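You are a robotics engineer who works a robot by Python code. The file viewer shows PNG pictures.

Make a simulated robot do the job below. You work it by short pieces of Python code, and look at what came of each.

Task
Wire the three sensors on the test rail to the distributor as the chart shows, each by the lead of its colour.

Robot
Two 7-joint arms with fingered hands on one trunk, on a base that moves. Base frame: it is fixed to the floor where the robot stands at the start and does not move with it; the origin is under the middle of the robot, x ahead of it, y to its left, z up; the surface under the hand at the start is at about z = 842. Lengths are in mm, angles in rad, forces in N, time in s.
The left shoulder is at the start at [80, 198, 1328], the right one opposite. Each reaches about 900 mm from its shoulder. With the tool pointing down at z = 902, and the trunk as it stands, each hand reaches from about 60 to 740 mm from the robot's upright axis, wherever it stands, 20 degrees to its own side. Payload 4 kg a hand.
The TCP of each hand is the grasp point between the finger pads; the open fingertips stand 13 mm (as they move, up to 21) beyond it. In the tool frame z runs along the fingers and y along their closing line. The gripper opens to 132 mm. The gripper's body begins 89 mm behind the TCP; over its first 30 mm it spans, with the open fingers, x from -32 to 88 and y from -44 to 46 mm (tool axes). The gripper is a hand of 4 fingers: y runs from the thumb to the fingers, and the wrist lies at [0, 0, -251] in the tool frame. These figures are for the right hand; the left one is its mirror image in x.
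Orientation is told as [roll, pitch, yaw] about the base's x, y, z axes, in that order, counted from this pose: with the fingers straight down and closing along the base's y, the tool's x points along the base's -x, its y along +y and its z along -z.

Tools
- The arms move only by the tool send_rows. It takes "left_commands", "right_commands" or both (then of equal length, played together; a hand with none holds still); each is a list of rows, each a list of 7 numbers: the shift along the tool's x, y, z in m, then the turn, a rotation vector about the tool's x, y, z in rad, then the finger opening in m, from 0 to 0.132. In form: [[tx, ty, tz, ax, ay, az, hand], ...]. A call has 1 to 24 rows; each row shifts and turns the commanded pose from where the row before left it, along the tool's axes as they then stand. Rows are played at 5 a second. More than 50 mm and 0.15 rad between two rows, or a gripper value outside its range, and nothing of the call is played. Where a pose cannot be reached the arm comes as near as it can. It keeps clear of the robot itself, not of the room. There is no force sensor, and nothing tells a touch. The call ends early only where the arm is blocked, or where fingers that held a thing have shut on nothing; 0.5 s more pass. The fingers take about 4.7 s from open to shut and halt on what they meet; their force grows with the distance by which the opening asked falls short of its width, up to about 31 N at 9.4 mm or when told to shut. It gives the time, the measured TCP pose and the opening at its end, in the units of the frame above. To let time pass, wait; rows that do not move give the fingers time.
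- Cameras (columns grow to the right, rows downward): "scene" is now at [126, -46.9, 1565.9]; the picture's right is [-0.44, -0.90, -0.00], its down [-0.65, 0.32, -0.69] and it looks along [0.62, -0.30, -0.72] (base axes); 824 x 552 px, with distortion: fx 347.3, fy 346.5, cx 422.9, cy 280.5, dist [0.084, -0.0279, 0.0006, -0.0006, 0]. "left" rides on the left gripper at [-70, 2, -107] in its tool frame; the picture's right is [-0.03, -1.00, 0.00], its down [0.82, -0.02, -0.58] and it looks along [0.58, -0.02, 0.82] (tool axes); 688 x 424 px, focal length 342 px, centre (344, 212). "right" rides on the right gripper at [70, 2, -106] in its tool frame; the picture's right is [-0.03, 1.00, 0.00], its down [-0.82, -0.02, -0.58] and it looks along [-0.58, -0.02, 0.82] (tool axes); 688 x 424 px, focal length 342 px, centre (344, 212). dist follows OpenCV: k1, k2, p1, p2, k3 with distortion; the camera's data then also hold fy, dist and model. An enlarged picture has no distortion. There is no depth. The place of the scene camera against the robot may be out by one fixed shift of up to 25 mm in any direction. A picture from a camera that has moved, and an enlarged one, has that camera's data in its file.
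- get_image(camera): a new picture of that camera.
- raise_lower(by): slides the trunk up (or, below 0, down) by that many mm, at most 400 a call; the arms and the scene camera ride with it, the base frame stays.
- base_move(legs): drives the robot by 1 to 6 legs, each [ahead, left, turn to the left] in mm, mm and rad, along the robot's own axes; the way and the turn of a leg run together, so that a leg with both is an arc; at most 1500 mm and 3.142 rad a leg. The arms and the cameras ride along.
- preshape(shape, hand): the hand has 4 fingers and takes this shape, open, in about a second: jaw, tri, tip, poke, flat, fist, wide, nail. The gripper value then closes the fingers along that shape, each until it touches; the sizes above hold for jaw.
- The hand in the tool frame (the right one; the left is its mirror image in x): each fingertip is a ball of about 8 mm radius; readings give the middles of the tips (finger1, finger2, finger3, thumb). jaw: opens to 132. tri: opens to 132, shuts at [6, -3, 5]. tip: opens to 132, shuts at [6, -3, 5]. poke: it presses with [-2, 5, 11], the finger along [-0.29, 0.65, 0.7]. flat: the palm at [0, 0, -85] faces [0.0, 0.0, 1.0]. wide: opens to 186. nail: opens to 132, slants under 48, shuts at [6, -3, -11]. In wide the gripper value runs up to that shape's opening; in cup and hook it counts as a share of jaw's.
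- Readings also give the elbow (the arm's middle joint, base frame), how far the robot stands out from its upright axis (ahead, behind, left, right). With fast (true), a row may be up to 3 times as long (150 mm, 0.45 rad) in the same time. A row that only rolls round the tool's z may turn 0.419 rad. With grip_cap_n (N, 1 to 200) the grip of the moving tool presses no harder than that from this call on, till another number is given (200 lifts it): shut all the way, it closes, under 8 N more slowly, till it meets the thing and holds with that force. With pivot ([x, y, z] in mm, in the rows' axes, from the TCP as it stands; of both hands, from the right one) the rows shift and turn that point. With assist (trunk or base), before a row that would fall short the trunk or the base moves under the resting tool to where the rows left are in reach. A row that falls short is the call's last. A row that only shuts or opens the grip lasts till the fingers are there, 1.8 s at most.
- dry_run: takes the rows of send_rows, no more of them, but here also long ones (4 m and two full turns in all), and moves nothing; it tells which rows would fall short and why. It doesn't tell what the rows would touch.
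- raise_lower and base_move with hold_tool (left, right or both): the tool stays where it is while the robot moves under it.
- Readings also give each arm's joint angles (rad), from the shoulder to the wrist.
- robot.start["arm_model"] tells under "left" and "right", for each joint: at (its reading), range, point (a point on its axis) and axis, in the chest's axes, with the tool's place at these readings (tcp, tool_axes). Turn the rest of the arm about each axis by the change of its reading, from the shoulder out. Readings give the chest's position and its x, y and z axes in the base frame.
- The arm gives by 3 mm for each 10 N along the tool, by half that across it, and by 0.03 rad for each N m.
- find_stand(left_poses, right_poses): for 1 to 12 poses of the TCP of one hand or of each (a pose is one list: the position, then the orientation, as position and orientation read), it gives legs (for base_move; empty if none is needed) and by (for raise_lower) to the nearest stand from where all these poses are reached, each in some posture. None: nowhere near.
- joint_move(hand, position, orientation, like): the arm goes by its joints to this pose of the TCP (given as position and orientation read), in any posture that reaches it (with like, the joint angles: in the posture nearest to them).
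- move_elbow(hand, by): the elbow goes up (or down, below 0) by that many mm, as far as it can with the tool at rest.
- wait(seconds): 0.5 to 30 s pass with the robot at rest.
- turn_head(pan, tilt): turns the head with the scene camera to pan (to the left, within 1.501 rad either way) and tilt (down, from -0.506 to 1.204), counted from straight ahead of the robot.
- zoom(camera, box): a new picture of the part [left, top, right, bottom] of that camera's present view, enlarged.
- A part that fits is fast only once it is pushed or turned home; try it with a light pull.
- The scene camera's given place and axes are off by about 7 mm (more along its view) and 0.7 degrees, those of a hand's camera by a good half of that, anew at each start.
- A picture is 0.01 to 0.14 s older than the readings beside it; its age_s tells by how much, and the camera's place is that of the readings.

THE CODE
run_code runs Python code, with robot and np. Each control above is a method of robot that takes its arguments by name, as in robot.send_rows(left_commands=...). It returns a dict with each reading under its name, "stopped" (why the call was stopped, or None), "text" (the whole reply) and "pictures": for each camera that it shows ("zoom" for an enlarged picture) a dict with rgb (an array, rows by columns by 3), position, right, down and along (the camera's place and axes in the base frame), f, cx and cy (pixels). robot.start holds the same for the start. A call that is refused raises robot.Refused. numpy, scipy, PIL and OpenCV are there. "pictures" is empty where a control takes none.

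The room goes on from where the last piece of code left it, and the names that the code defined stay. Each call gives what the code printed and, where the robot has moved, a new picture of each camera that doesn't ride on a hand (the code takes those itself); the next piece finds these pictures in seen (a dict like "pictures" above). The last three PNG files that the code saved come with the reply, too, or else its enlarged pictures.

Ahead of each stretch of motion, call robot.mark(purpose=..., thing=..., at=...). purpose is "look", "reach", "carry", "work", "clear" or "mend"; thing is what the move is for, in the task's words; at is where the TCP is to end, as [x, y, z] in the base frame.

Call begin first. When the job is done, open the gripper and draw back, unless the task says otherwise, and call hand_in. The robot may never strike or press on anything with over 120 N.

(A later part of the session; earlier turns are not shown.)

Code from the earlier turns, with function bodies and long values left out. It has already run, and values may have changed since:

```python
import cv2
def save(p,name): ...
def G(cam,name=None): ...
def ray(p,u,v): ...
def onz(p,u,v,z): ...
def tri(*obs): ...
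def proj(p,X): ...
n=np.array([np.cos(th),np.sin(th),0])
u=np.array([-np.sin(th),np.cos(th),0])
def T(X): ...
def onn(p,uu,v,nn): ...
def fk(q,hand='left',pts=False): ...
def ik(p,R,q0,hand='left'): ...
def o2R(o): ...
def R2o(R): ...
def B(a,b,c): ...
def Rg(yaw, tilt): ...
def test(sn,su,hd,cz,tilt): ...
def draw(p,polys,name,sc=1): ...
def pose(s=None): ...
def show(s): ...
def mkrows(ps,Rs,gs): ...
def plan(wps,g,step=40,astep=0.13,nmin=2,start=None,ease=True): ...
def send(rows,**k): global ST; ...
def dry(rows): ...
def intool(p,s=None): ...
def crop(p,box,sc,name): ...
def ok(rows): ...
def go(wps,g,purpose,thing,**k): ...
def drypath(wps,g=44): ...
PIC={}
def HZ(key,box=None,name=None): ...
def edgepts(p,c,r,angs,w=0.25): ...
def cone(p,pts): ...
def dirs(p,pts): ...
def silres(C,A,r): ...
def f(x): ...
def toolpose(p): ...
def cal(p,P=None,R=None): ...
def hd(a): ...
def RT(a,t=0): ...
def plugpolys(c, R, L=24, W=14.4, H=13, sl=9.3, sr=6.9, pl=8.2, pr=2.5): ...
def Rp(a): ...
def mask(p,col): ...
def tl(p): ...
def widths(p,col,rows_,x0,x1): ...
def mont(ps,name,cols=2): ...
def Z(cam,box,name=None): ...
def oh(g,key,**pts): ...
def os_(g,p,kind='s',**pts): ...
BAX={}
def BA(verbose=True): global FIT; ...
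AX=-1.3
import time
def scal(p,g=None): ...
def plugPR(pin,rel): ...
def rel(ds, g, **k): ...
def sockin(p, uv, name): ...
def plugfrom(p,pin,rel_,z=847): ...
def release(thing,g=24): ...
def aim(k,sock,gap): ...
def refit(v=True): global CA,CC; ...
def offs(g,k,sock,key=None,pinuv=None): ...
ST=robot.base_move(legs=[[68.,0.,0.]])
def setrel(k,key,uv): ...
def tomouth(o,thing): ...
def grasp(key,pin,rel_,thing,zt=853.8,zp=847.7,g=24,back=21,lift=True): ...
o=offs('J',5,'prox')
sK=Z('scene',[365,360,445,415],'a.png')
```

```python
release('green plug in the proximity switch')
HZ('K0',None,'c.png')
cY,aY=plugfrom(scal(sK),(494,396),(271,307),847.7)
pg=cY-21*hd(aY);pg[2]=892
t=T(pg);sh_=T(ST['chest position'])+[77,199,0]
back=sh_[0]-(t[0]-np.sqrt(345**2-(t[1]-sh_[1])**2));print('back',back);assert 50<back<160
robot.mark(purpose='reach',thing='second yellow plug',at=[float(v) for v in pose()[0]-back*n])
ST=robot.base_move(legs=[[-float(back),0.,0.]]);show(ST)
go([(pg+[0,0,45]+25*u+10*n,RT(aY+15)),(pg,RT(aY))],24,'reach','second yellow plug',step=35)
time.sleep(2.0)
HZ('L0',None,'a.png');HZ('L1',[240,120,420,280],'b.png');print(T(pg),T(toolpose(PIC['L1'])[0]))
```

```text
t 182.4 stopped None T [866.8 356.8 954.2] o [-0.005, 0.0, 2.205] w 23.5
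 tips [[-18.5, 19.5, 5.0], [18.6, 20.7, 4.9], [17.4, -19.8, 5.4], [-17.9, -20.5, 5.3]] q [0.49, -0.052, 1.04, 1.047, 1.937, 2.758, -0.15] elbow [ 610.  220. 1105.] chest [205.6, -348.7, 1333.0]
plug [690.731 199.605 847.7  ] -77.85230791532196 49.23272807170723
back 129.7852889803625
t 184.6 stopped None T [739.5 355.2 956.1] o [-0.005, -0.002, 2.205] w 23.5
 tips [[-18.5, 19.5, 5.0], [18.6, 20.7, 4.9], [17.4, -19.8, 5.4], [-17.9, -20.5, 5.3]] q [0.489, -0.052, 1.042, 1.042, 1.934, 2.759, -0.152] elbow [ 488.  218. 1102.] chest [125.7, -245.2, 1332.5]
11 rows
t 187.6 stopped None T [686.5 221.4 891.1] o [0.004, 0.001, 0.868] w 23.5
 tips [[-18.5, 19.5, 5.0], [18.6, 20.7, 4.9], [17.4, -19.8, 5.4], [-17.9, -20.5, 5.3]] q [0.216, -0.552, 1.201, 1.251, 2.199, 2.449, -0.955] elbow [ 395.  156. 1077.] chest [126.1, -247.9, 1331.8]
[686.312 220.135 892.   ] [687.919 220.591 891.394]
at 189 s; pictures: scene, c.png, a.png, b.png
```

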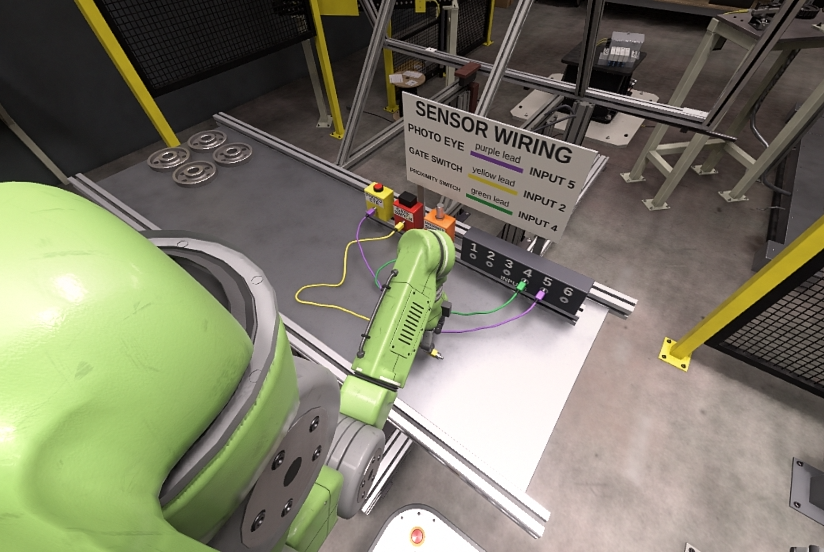

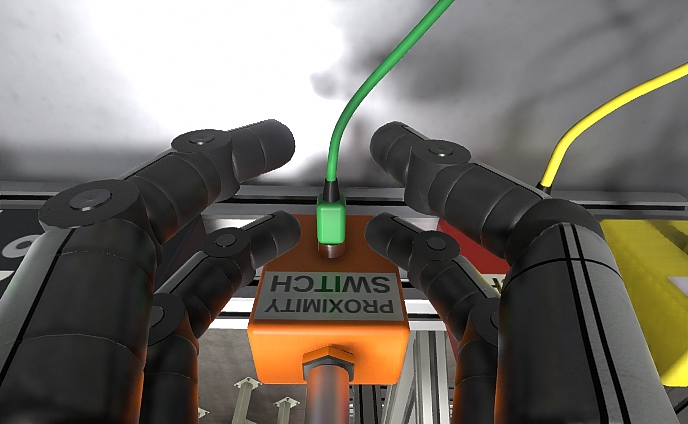

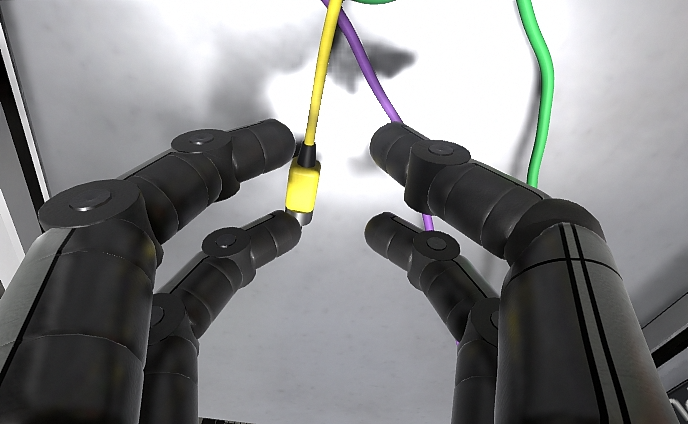

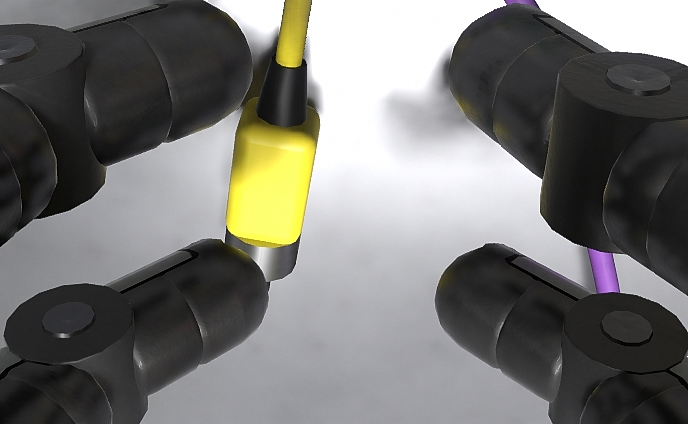

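```python
sL=Z('scene',[410,330,470,375])
grasp('L1',(256,283),(289,65),'second yellow plug',g=25)
HZ('N3',[285,175,385,300],'a.png');HZ('N0',None,'b.png');sN=Z('scene',[280,200,560,385],'c.png')
```

```text
plug [677.176 197.863 847.7  ] -87.83062400067783 47.44329753661335
t 192.2 stopped None T [676.  221.3 857.3] o [-0.005, -0.005, 0.693] w 0.1
 tips [[-17.5, 9.1, 4.8], [17.3, 12.2, 3.3], [18.1, -10.5, 3.8], [-18.0, -5.5, 5.5]] q [0.216, -0.571, 1.107, 1.292, 2.299, 2.295, -1.025] elbow [ 378.  153. 1066.] chest [125.7, -248.0, 1331.8]
aim [676.382 218.848 853.8  ]
3 rows
t 193.4 stopped None T [675.5 219.1 882.9] o [0.001, -0.002, 0.695] w 0.1
 tips [[-17.5, 9.1, 4.8], [17.3, 12.2, 3.3], [18.1, -10.5, 3.8], [-18.0, -5.5, 5.5]] q [0.218, -0.604, 1.204, 1.281, 2.227, 2.405, -1.098] elbow [ 380.  153. 1078.] chest [126.3, -247.9, 1331.8]
at 193 s; pictures: scene, a.png, b.png, c.png
```

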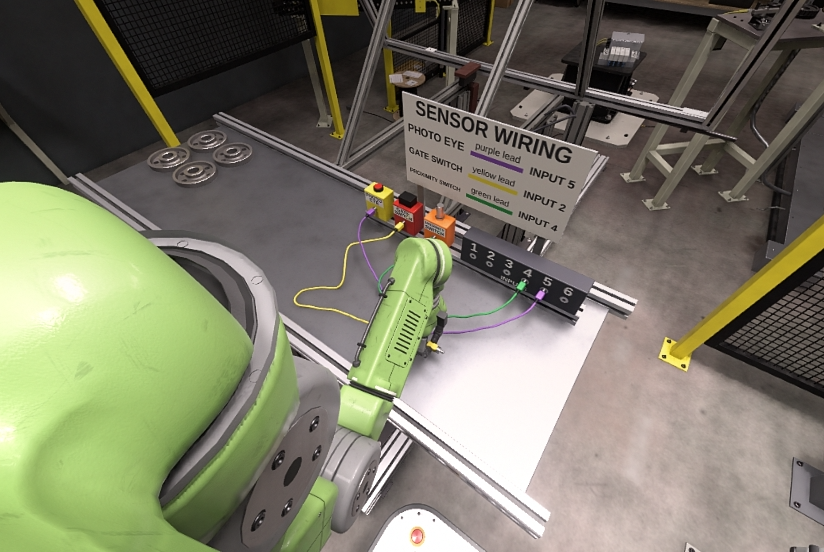

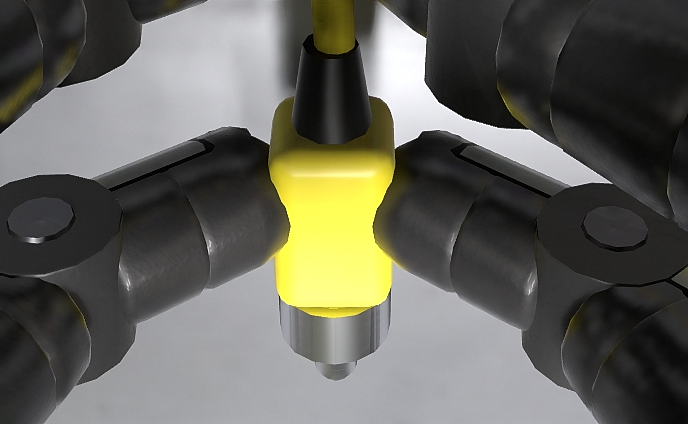

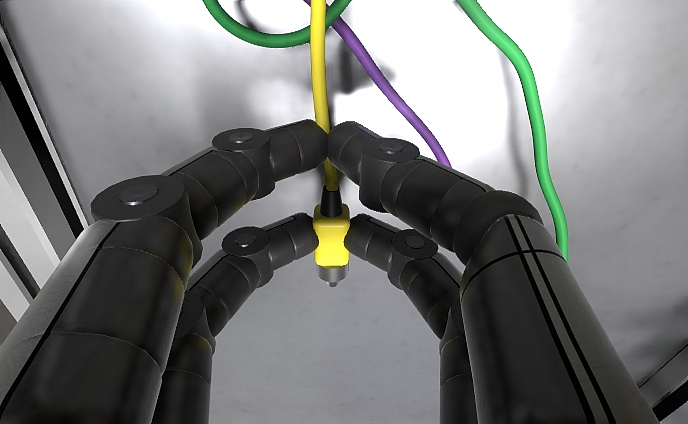

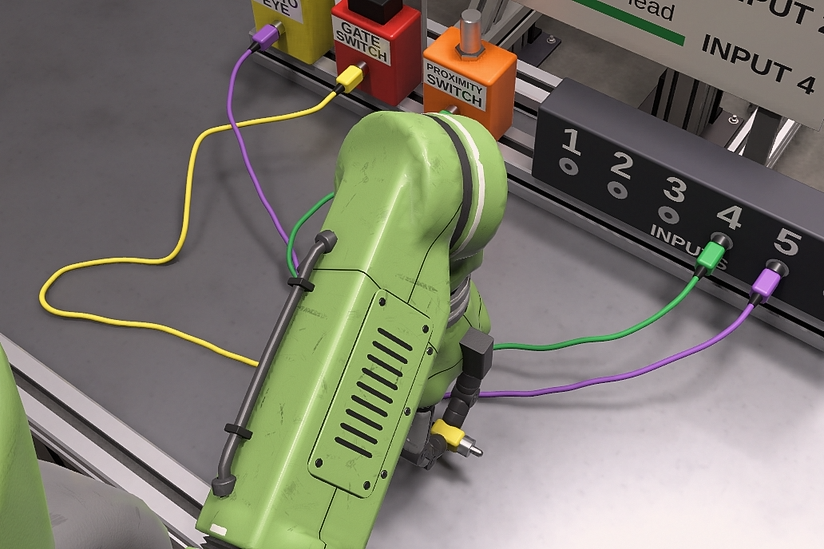

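```python
sN2=Z('scene',[410,325,470,370],'a.png');HZ('N3',[285,175,385,300],'b.png')
```

```text
at 193 s; pictures: a.png, b.png
```

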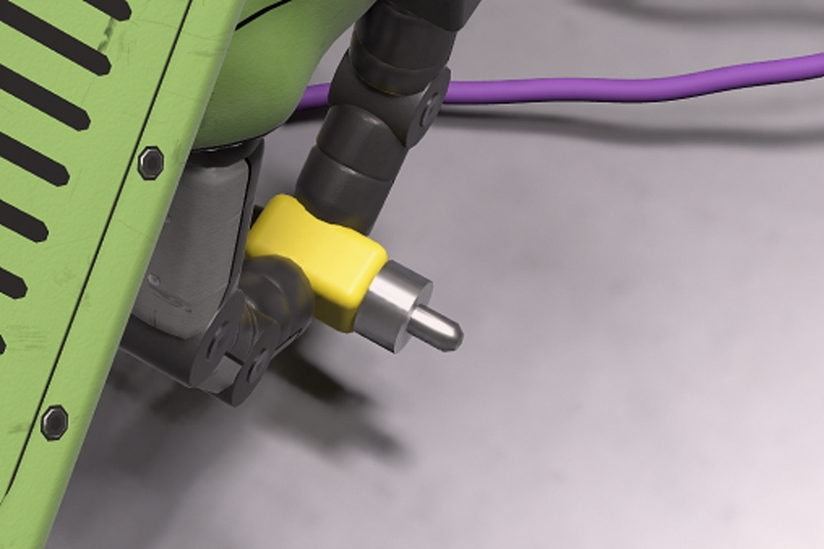

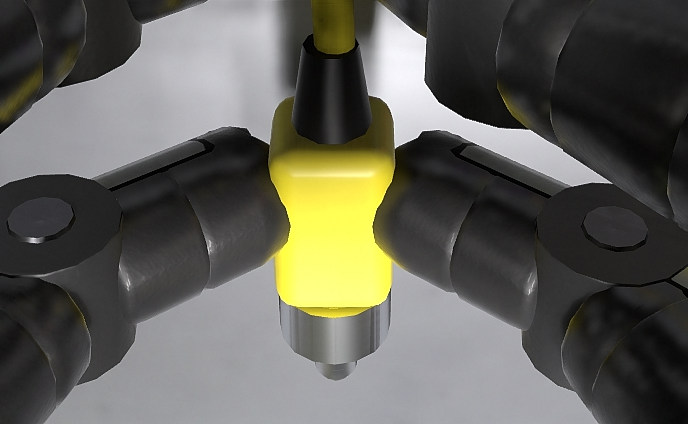

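```python
oh('N','N3',H_p6=(335.5,360));os_('N',sN2,H_p6=(450,338));os_('N',sN,in1=(569,165),in2=(618,190),in3=(668,215));BAX['@p6']=np.array([48.,0,8])
refit(False);setrel(6,'N3',(334,46))
pt,Rt=aim(6,'in2',21);print(T(pt))
go([(B(715,218,912),RT(-68)),(B(785,205,938),RT(-22,2)),(pt,Rt)],0,'carry','yellow plug to input 2',step=22)
time.sleep(1)
HZ('O0',None,'a.png');HZ('O3',[285,175,385,300]);HZ('O4',[275,260,395,350]);mont([PIC['O3'],PIC['O4']],'b.png')
sO=Z('scene',[280,200,560,385],'c.png')
print(T(toolpose(PIC['O4'])[0]))
```

```text
[48.103  0.03   8.19 ] [-0.79   0.338  7.042]
pitch 1.3442078813993161 yaw -0.36166154245368354 len 48.907544498329464
[850.739 195.267 922.328]
13 rows
t 197.1 stopped None T [849.9 196.8 922.8] o [-0.003, 0.038, 2.197] w 0.1
 tips [[-18.0, 6.0, 5.1], [17.3, 12.2, 3.3], [18.1, -10.5, 3.8], [-20.0, -3.8, 5.5]] q [0.096, 0.223, 0.695, 1.033, 2.185, 2.463, 0.485] elbow [ 544.  166. 1096.] chest [126.3, -248.3, 1333.6]
[850.802 195.993 921.856]
at 197 s; pictures: scene, a.png, b.png, c.png
```

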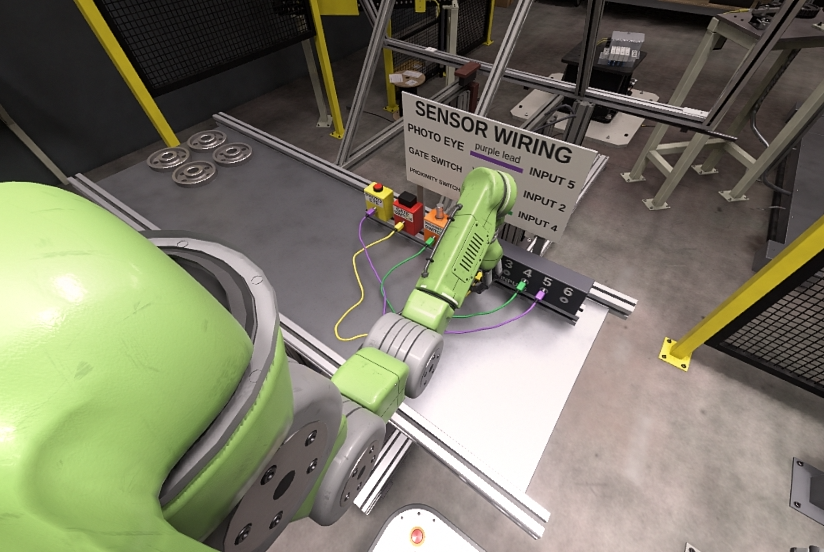

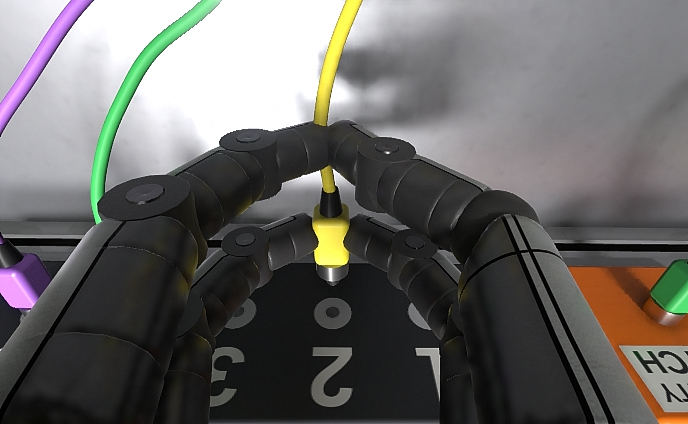

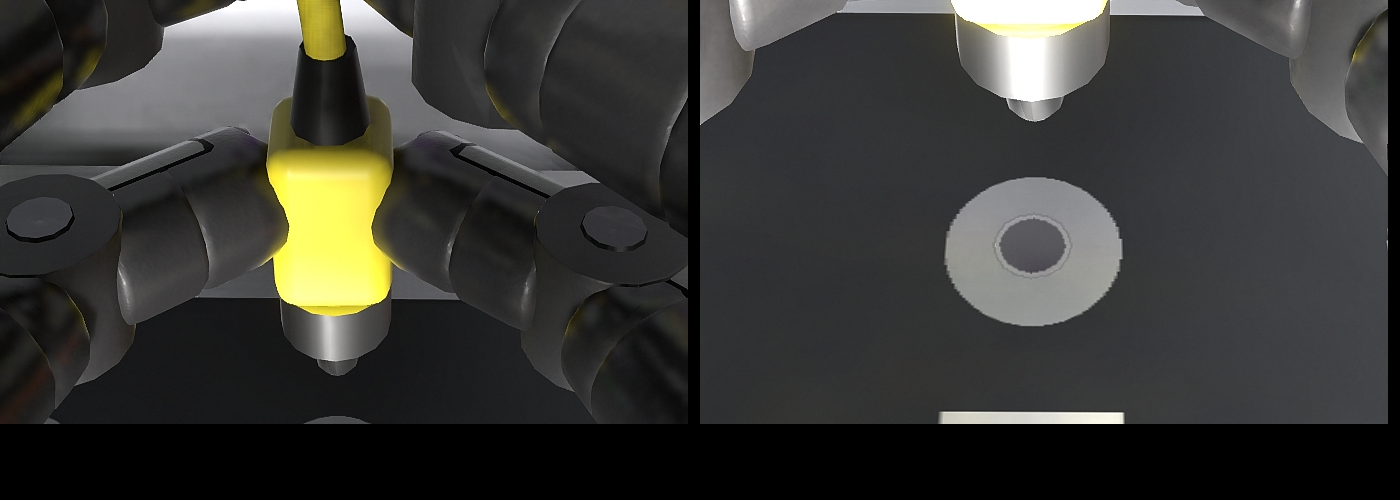

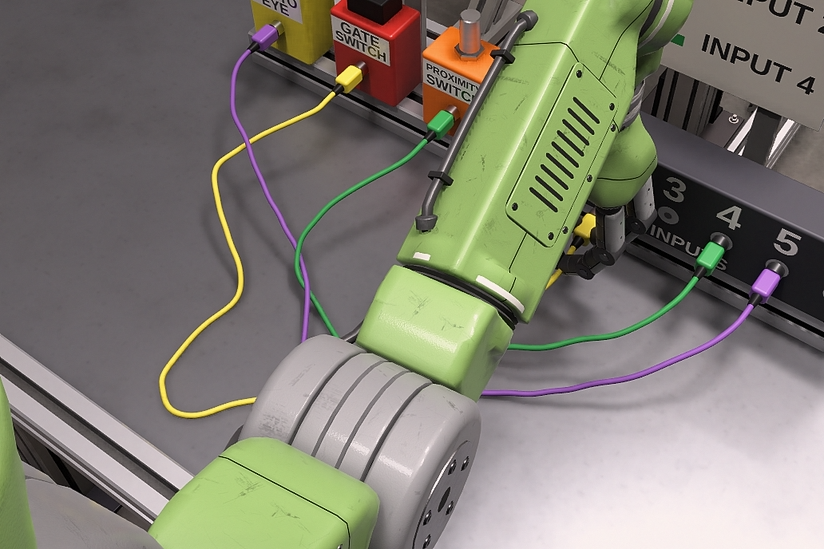

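```python
oh('O','O4',in2=(333,245.5));refit(False)
BAX['@p6']=onz(tl(PIC['O4']),334.5,94,9.0);setrel(6,'O3',(328,52))
o=offs('O',6,'in2')
pt,Rt=aim(6,'in2',5.5);print(T(pt),T(FIT['O'][0]))
assert np.linalg.norm(pt-FIT['O'][0])<22
go([(pt,Rt)],0,'work','yellow plug into input 2',step=7,start=FIT['O'])
time.sleep(.4);HZ('M',[275,240,395,330],'b.png');print(T(toolpose(PIC['M'])[0]))
```

```text
[48.245 -0.211  9.   ] [-0.55   0.953  6.211]
offset ahead,left,up [21.093 -0.221  1.626] pin [48.245 -0.211  9.   ]
pitch 3.2718607605226553 yaw -1.3667209837140428 len 48.88853878804993
[865.928 195.751 921.657] [850.518 195.515 921.523]
3 rows
t 198.2 stopped None T [865.  196.9 921.3] o [0.005, 0.062, 2.188] w 0.1
 tips [[-18.1, 6.4, 4.4], [17.3, 12.2, 3.3], [18.1, -10.5, 3.8], [-19.3, -4.4, 5.1]] q [0.101, 0.278, 0.637, 1.026, 2.248, 2.398, 0.524] elbow [ 551.  168. 1096.] chest [126.3, -248.3, 1333.6]
[866.792 195.929 921.511]
at 198 s; pictures: scene, b.png
```

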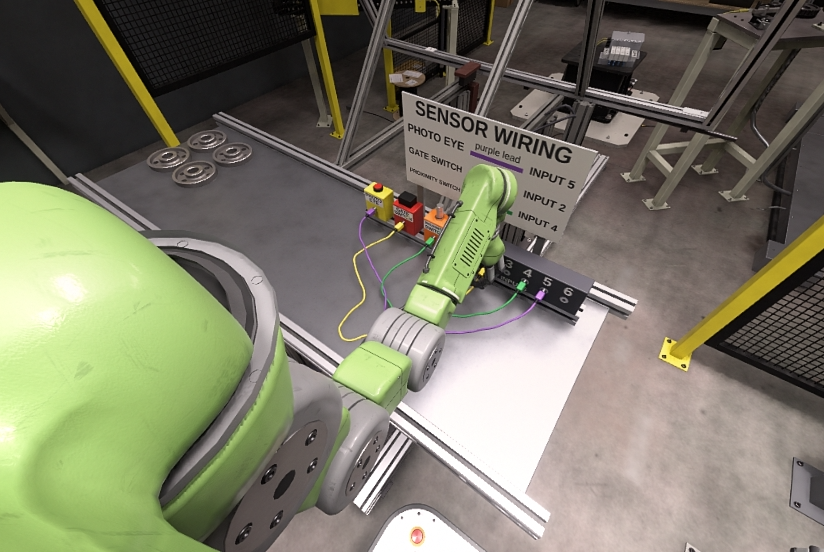

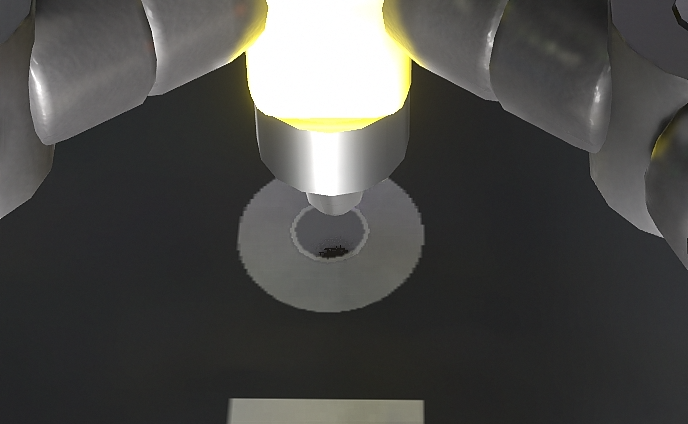

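```python
robot.mark(purpose='work',thing='yellow plug into input 2',at=[float(v) for v in B(880,195,921.5)])
rel([(1.5,-0.4,0.3),(2.5,0,0),(3,0,0),(3.5,0,0),(3.5,0,0),(3,0,0),(2.5,0,0)],0)
HZ('v1',[275,240,395,330],'a.png');print(T(toolpose(PIC['v1'])[0]))
rel([(1.3,0,0),(1.2,0,0)],0)
HZ('v2',[275,240,395,330],'b.png');print(T(toolpose(PIC['v2'])[0]))
```

```text
t 199.9 stopped None T [880.2 194.4 922.9] o [0.008, 0.059, 2.191] w 0.1
 tips [[-18.1, 6.4, 4.4], [17.3, 12.2, 3.3], [18.1, -10.5, 3.8], [-19.3, -4.4, 5.1]] q [0.096, 0.37, 0.571, 0.967, 2.285, 2.347, 0.565] elbow [ 567.  167. 1106.] chest [124.9, -245.0, 1333.4]
[880.404 195.446 922.284]
t 200.4 stopped None T [880.4 194.5 922.9] o [0.008, 0.059, 2.191] w 0.1
 tips [[-18.1, 6.4, 4.4], [17.3, 12.2, 3.3], [18.1, -10.5, 3.8], [-19.3, -4.4, 5.1]] q [0.096, 0.375, 0.565, 0.962, 2.286, 2.344, 0.567] elbow [ 568.  169. 1107.] chest [124.0, -243.6, 1332.5]
[880.651 195.425 922.3  ]
at 200 s; pictures: scene, a.png, b.png
```

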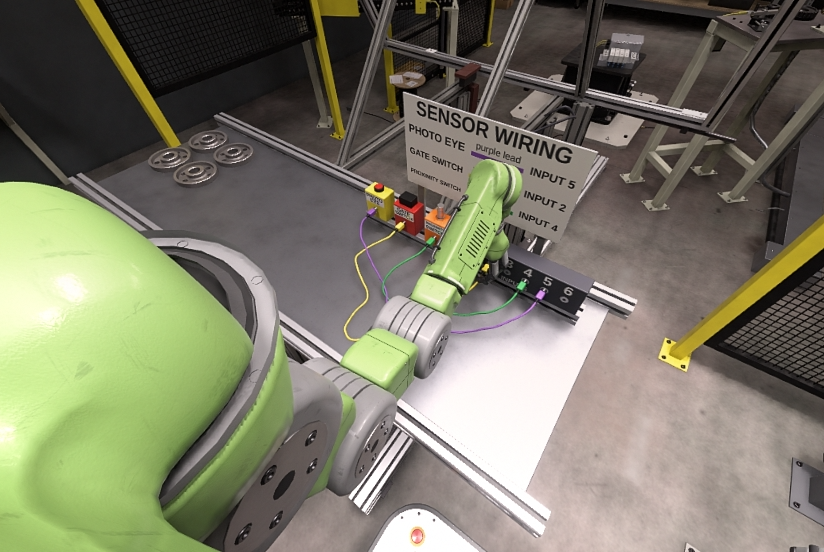

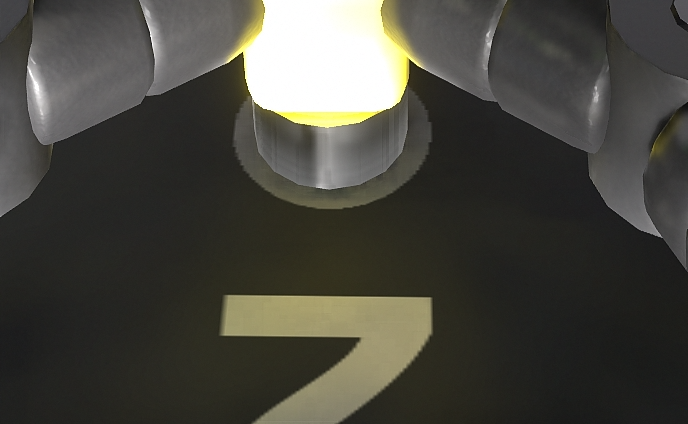

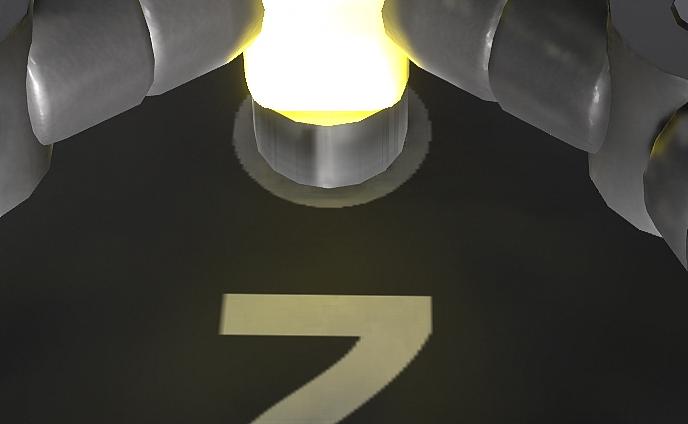

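```python
robot.mark(purpose='work',thing='light pull on the yellow plug in input 2',at=[float(v) for v in B(879,195,922)])
rel([(-4.8,0,0),(-4.8,0,0)],0)
HZ('v2',[275,240,395,330],'b.png');print(T(toolpose(PIC['v2'])[0]))
```

```text
t 201.2 stopped None T [879.2 195.  922.7] o [0.004, 0.066, 2.19] w 0.1
 tips [[-18.1, 6.4, 4.4], [17.3, 12.2, 3.3], [18.1, -10.5, 3.8], [-19.3, -4.4, 5.1]] q [0.096, 0.339, 0.593, 0.991, 2.271, 2.363, 0.553] elbow [ 564.  169. 1103.] chest [128.7, -249.3, 1332.7]
[881.397 196.025 923.712]
at 201 s; pictures: scene, b.png
```

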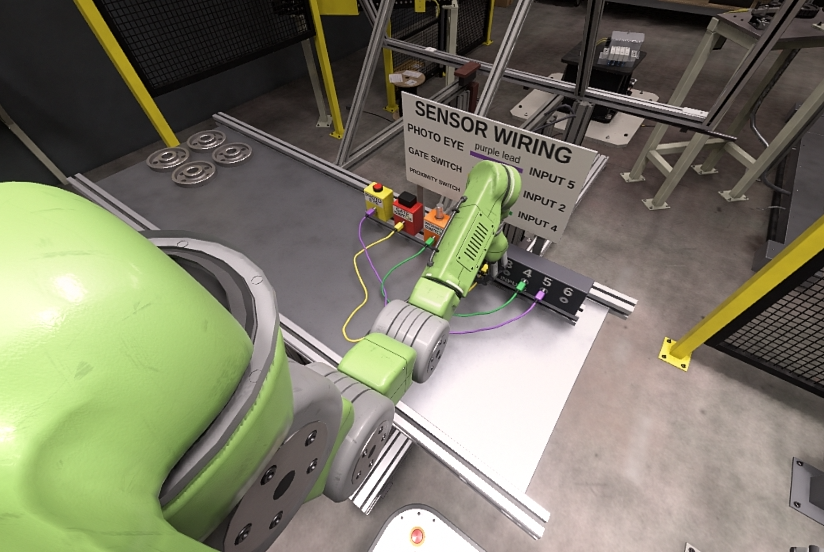

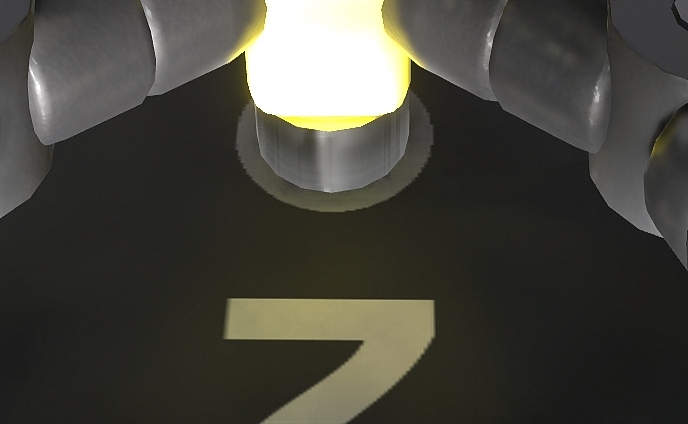

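```python
release('yellow plug in input 2')
HZ('P0');f1=Z('scene',[355,190,445,255])
go([(B(745,215,985),RT(-2,6))],132,'clear','wired leads',step=35)
time.sleep(2)
HZ('Q0',None,'a.png');f2=Z('scene',[465,250,565,317]);mont([f1,f2],'b.png',1)
HZ('Q1',[40,250,400,424],'c.png')
```

```text
t 203.5 stopped None T [862.8 196.1 954.7] o [0.006, 0.068, 2.192] w 24.8
 tips [[-18.6, 19.7, 4.5], [17.6, 19.6, 4.8], [18.2, -20.9, 4.9], [-19.0, -19.4, 5.0]] q [0.099, 0.26, 0.744, 1.004, 2.152, 2.525, 0.429] elbow [ 553.  168. 1111.] chest [126.2, -248.9, 1332.8]
4 rows
t 204.8 stopped None T [747.1 214.6 986.2] o [0.0, 0.102, 2.188] w 118.6
 tips [[-18.1, 71.8, 5.4], [17.6, 72.2, 4.6], [18.4, -72.6, 4.6], [-18.3, -69.8, 5.7]] q [0.182, -0.339, 1.258, 1.225, 1.922, 2.805, 0.115] elbow [ 448.  164. 1098.] chest [126.0, -248.7, 1332.8]
at 205 s; pictures: scene, a.png, b.png, c.png
```

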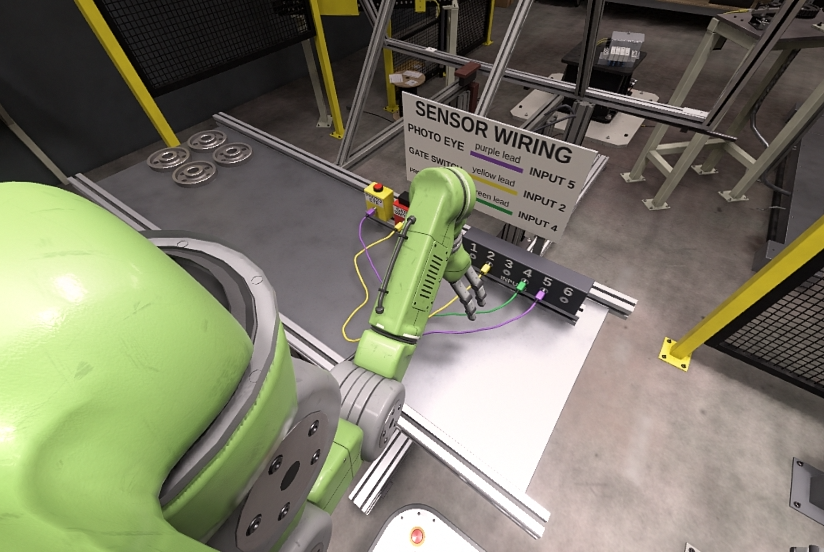

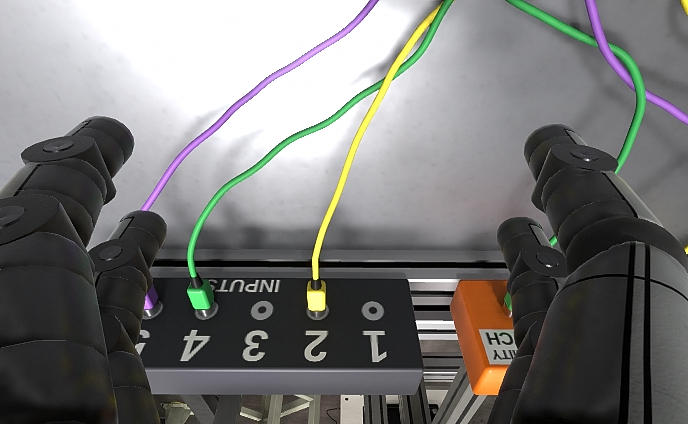

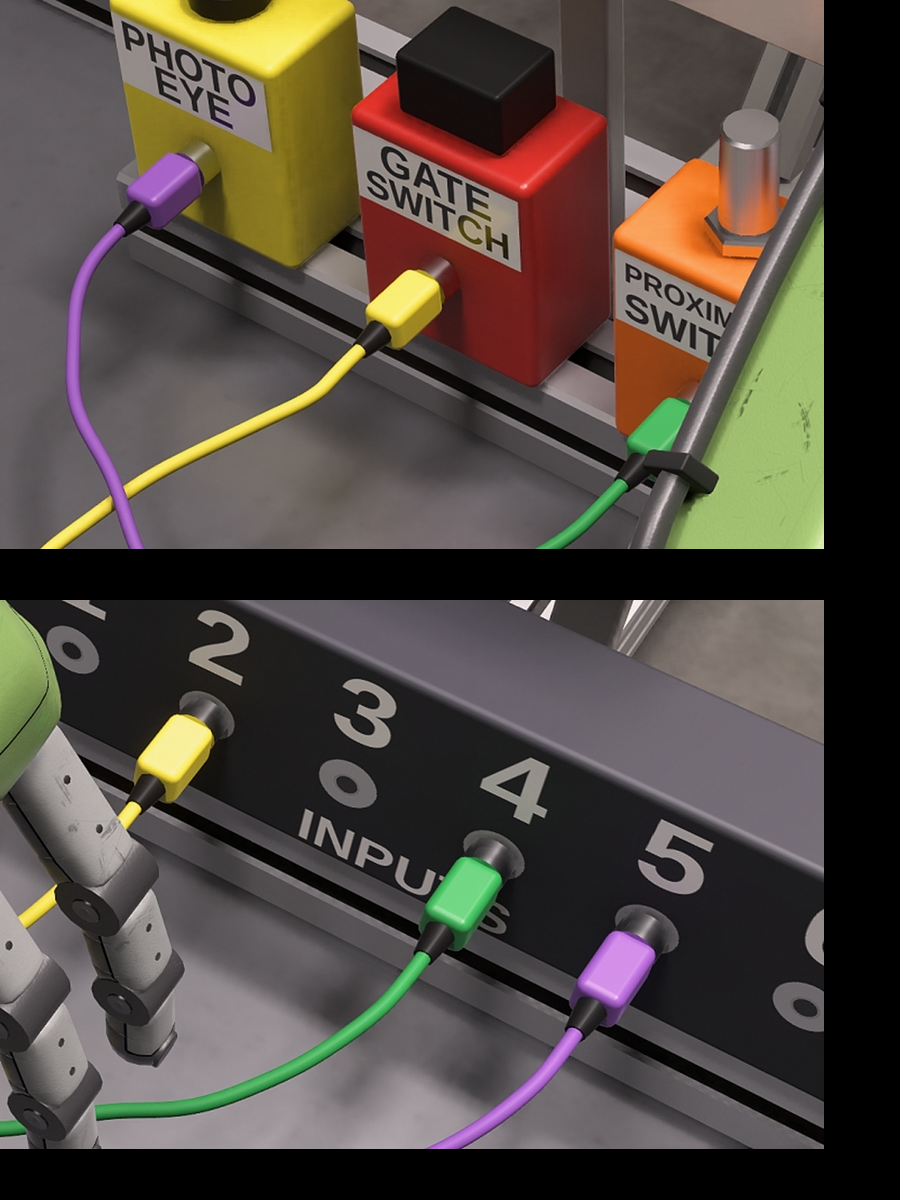

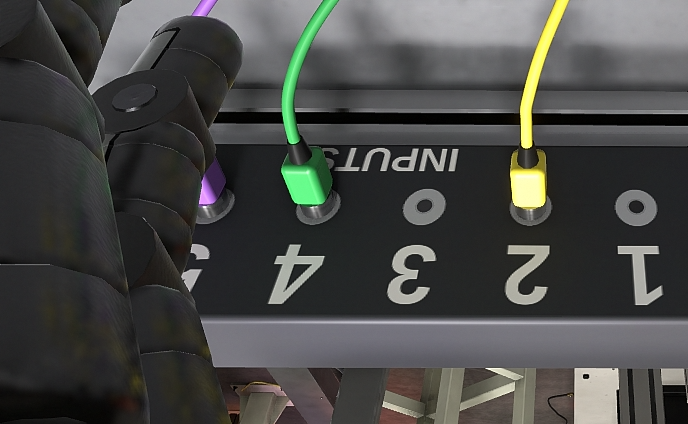

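```python
HZ('R4',[175,290,235,330]);HZ('R2',[287,290,347,330]);HZ('R5',[120,290,180,330])
g4=Z('scene',[505,270,565,310]);g2=Z('scene',[465,250,525,290])
def rect(p,s,Hs=15,px=14):
    c=BAX[s];l=np.cross([0,0,1],hd(AX));N=2*Hs*px
    src=np.float32([proj(p,c+l*a*Hs+np.array([0,0,b*Hs])) for a,b in[(1,1),(-1,1),(-1,-1),(1,-1)]])
    M=cv2.getPerspectiveTransform(src,np.float32([[0,0],[N,0],[N,N],[0,N]]))
    return {'rgb':np.clip(cv2.warpPerspective(np.ascontiguousarray(p['rgb']).astype(np.uint8),M,(N,N),flags=cv2.INTER_CUBIC)*1.5,0,255)}
mont([rect(cal(PIC['R2']),'in2'),rect(cal(PIC['R4']),'in4'),rect(cal(PIC['R5']),'in5'),rect(scal(g2),'in2'),rect(scal(g4),'in4'),rect(scal(g4),'in5')],'a.png',3)
for s in('in2','in4','in5'):
    for p in(cal(PIC['R2']),scal(g2)):
        d=T(BAX[s]-p['position']);print(s,d/d[0])
```

```text
in2 [ 1.    -0.099 -0.651]
in2 [ 1.     0.346 -1.158]
in4 [ 1.    -0.475 -0.658]
in4 [ 1.     0.179 -1.163]
in5 [ 1.    -0.666 -0.66 ]
in5 [ 1.     0.094 -1.165]
at 205 s; pictures: a.png
```

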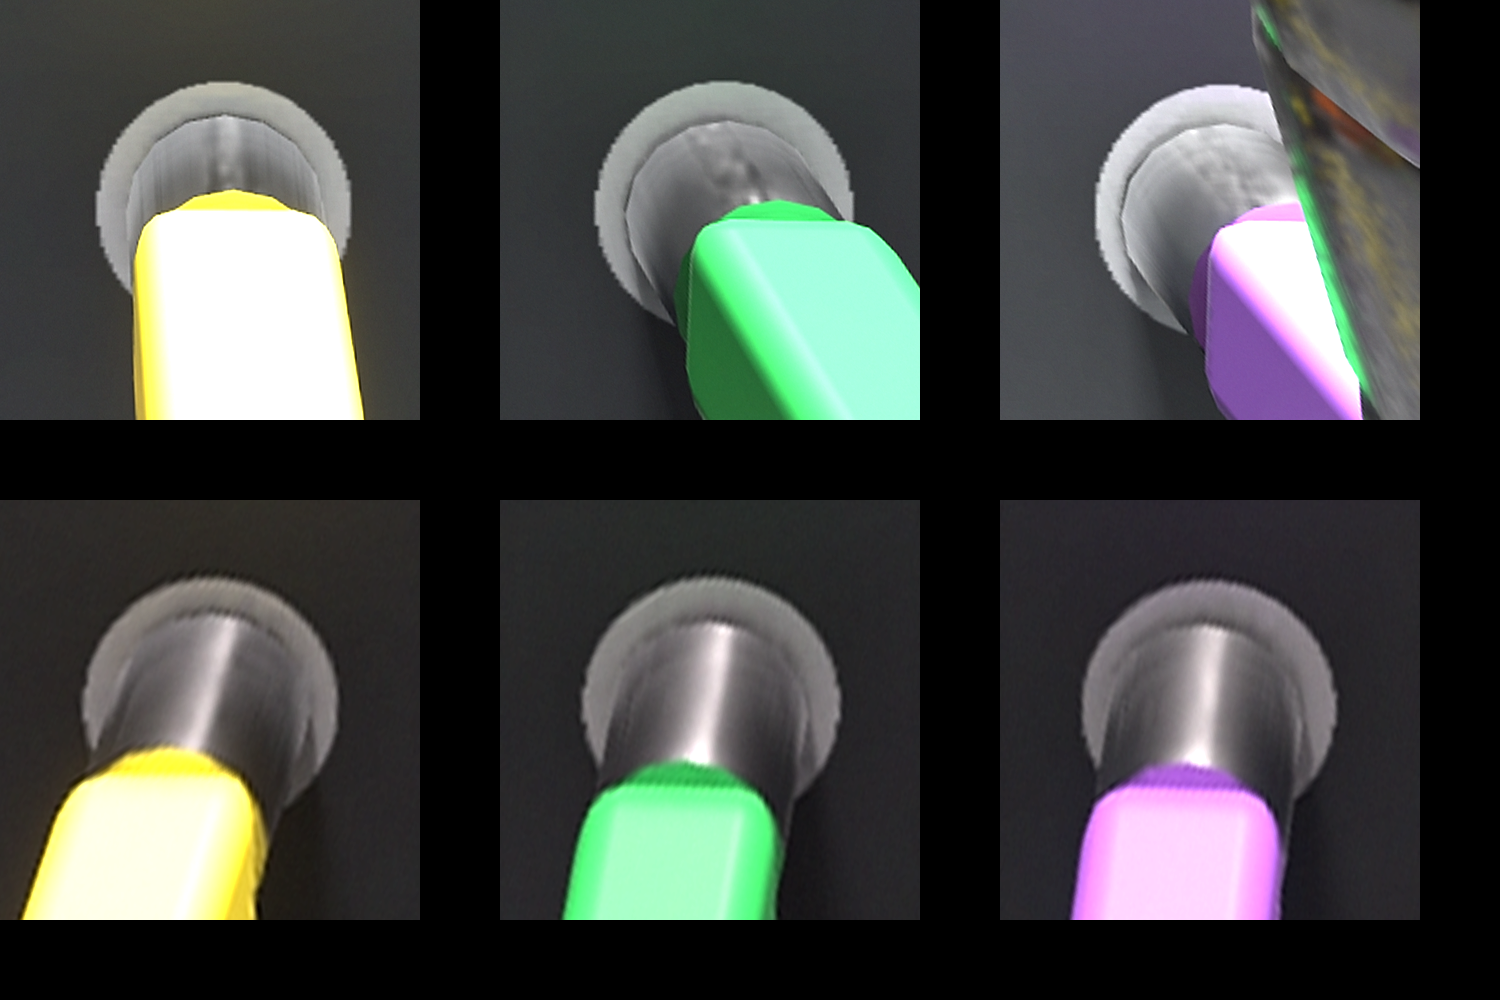

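Request:
hand_in()

```text
Handed in.
```

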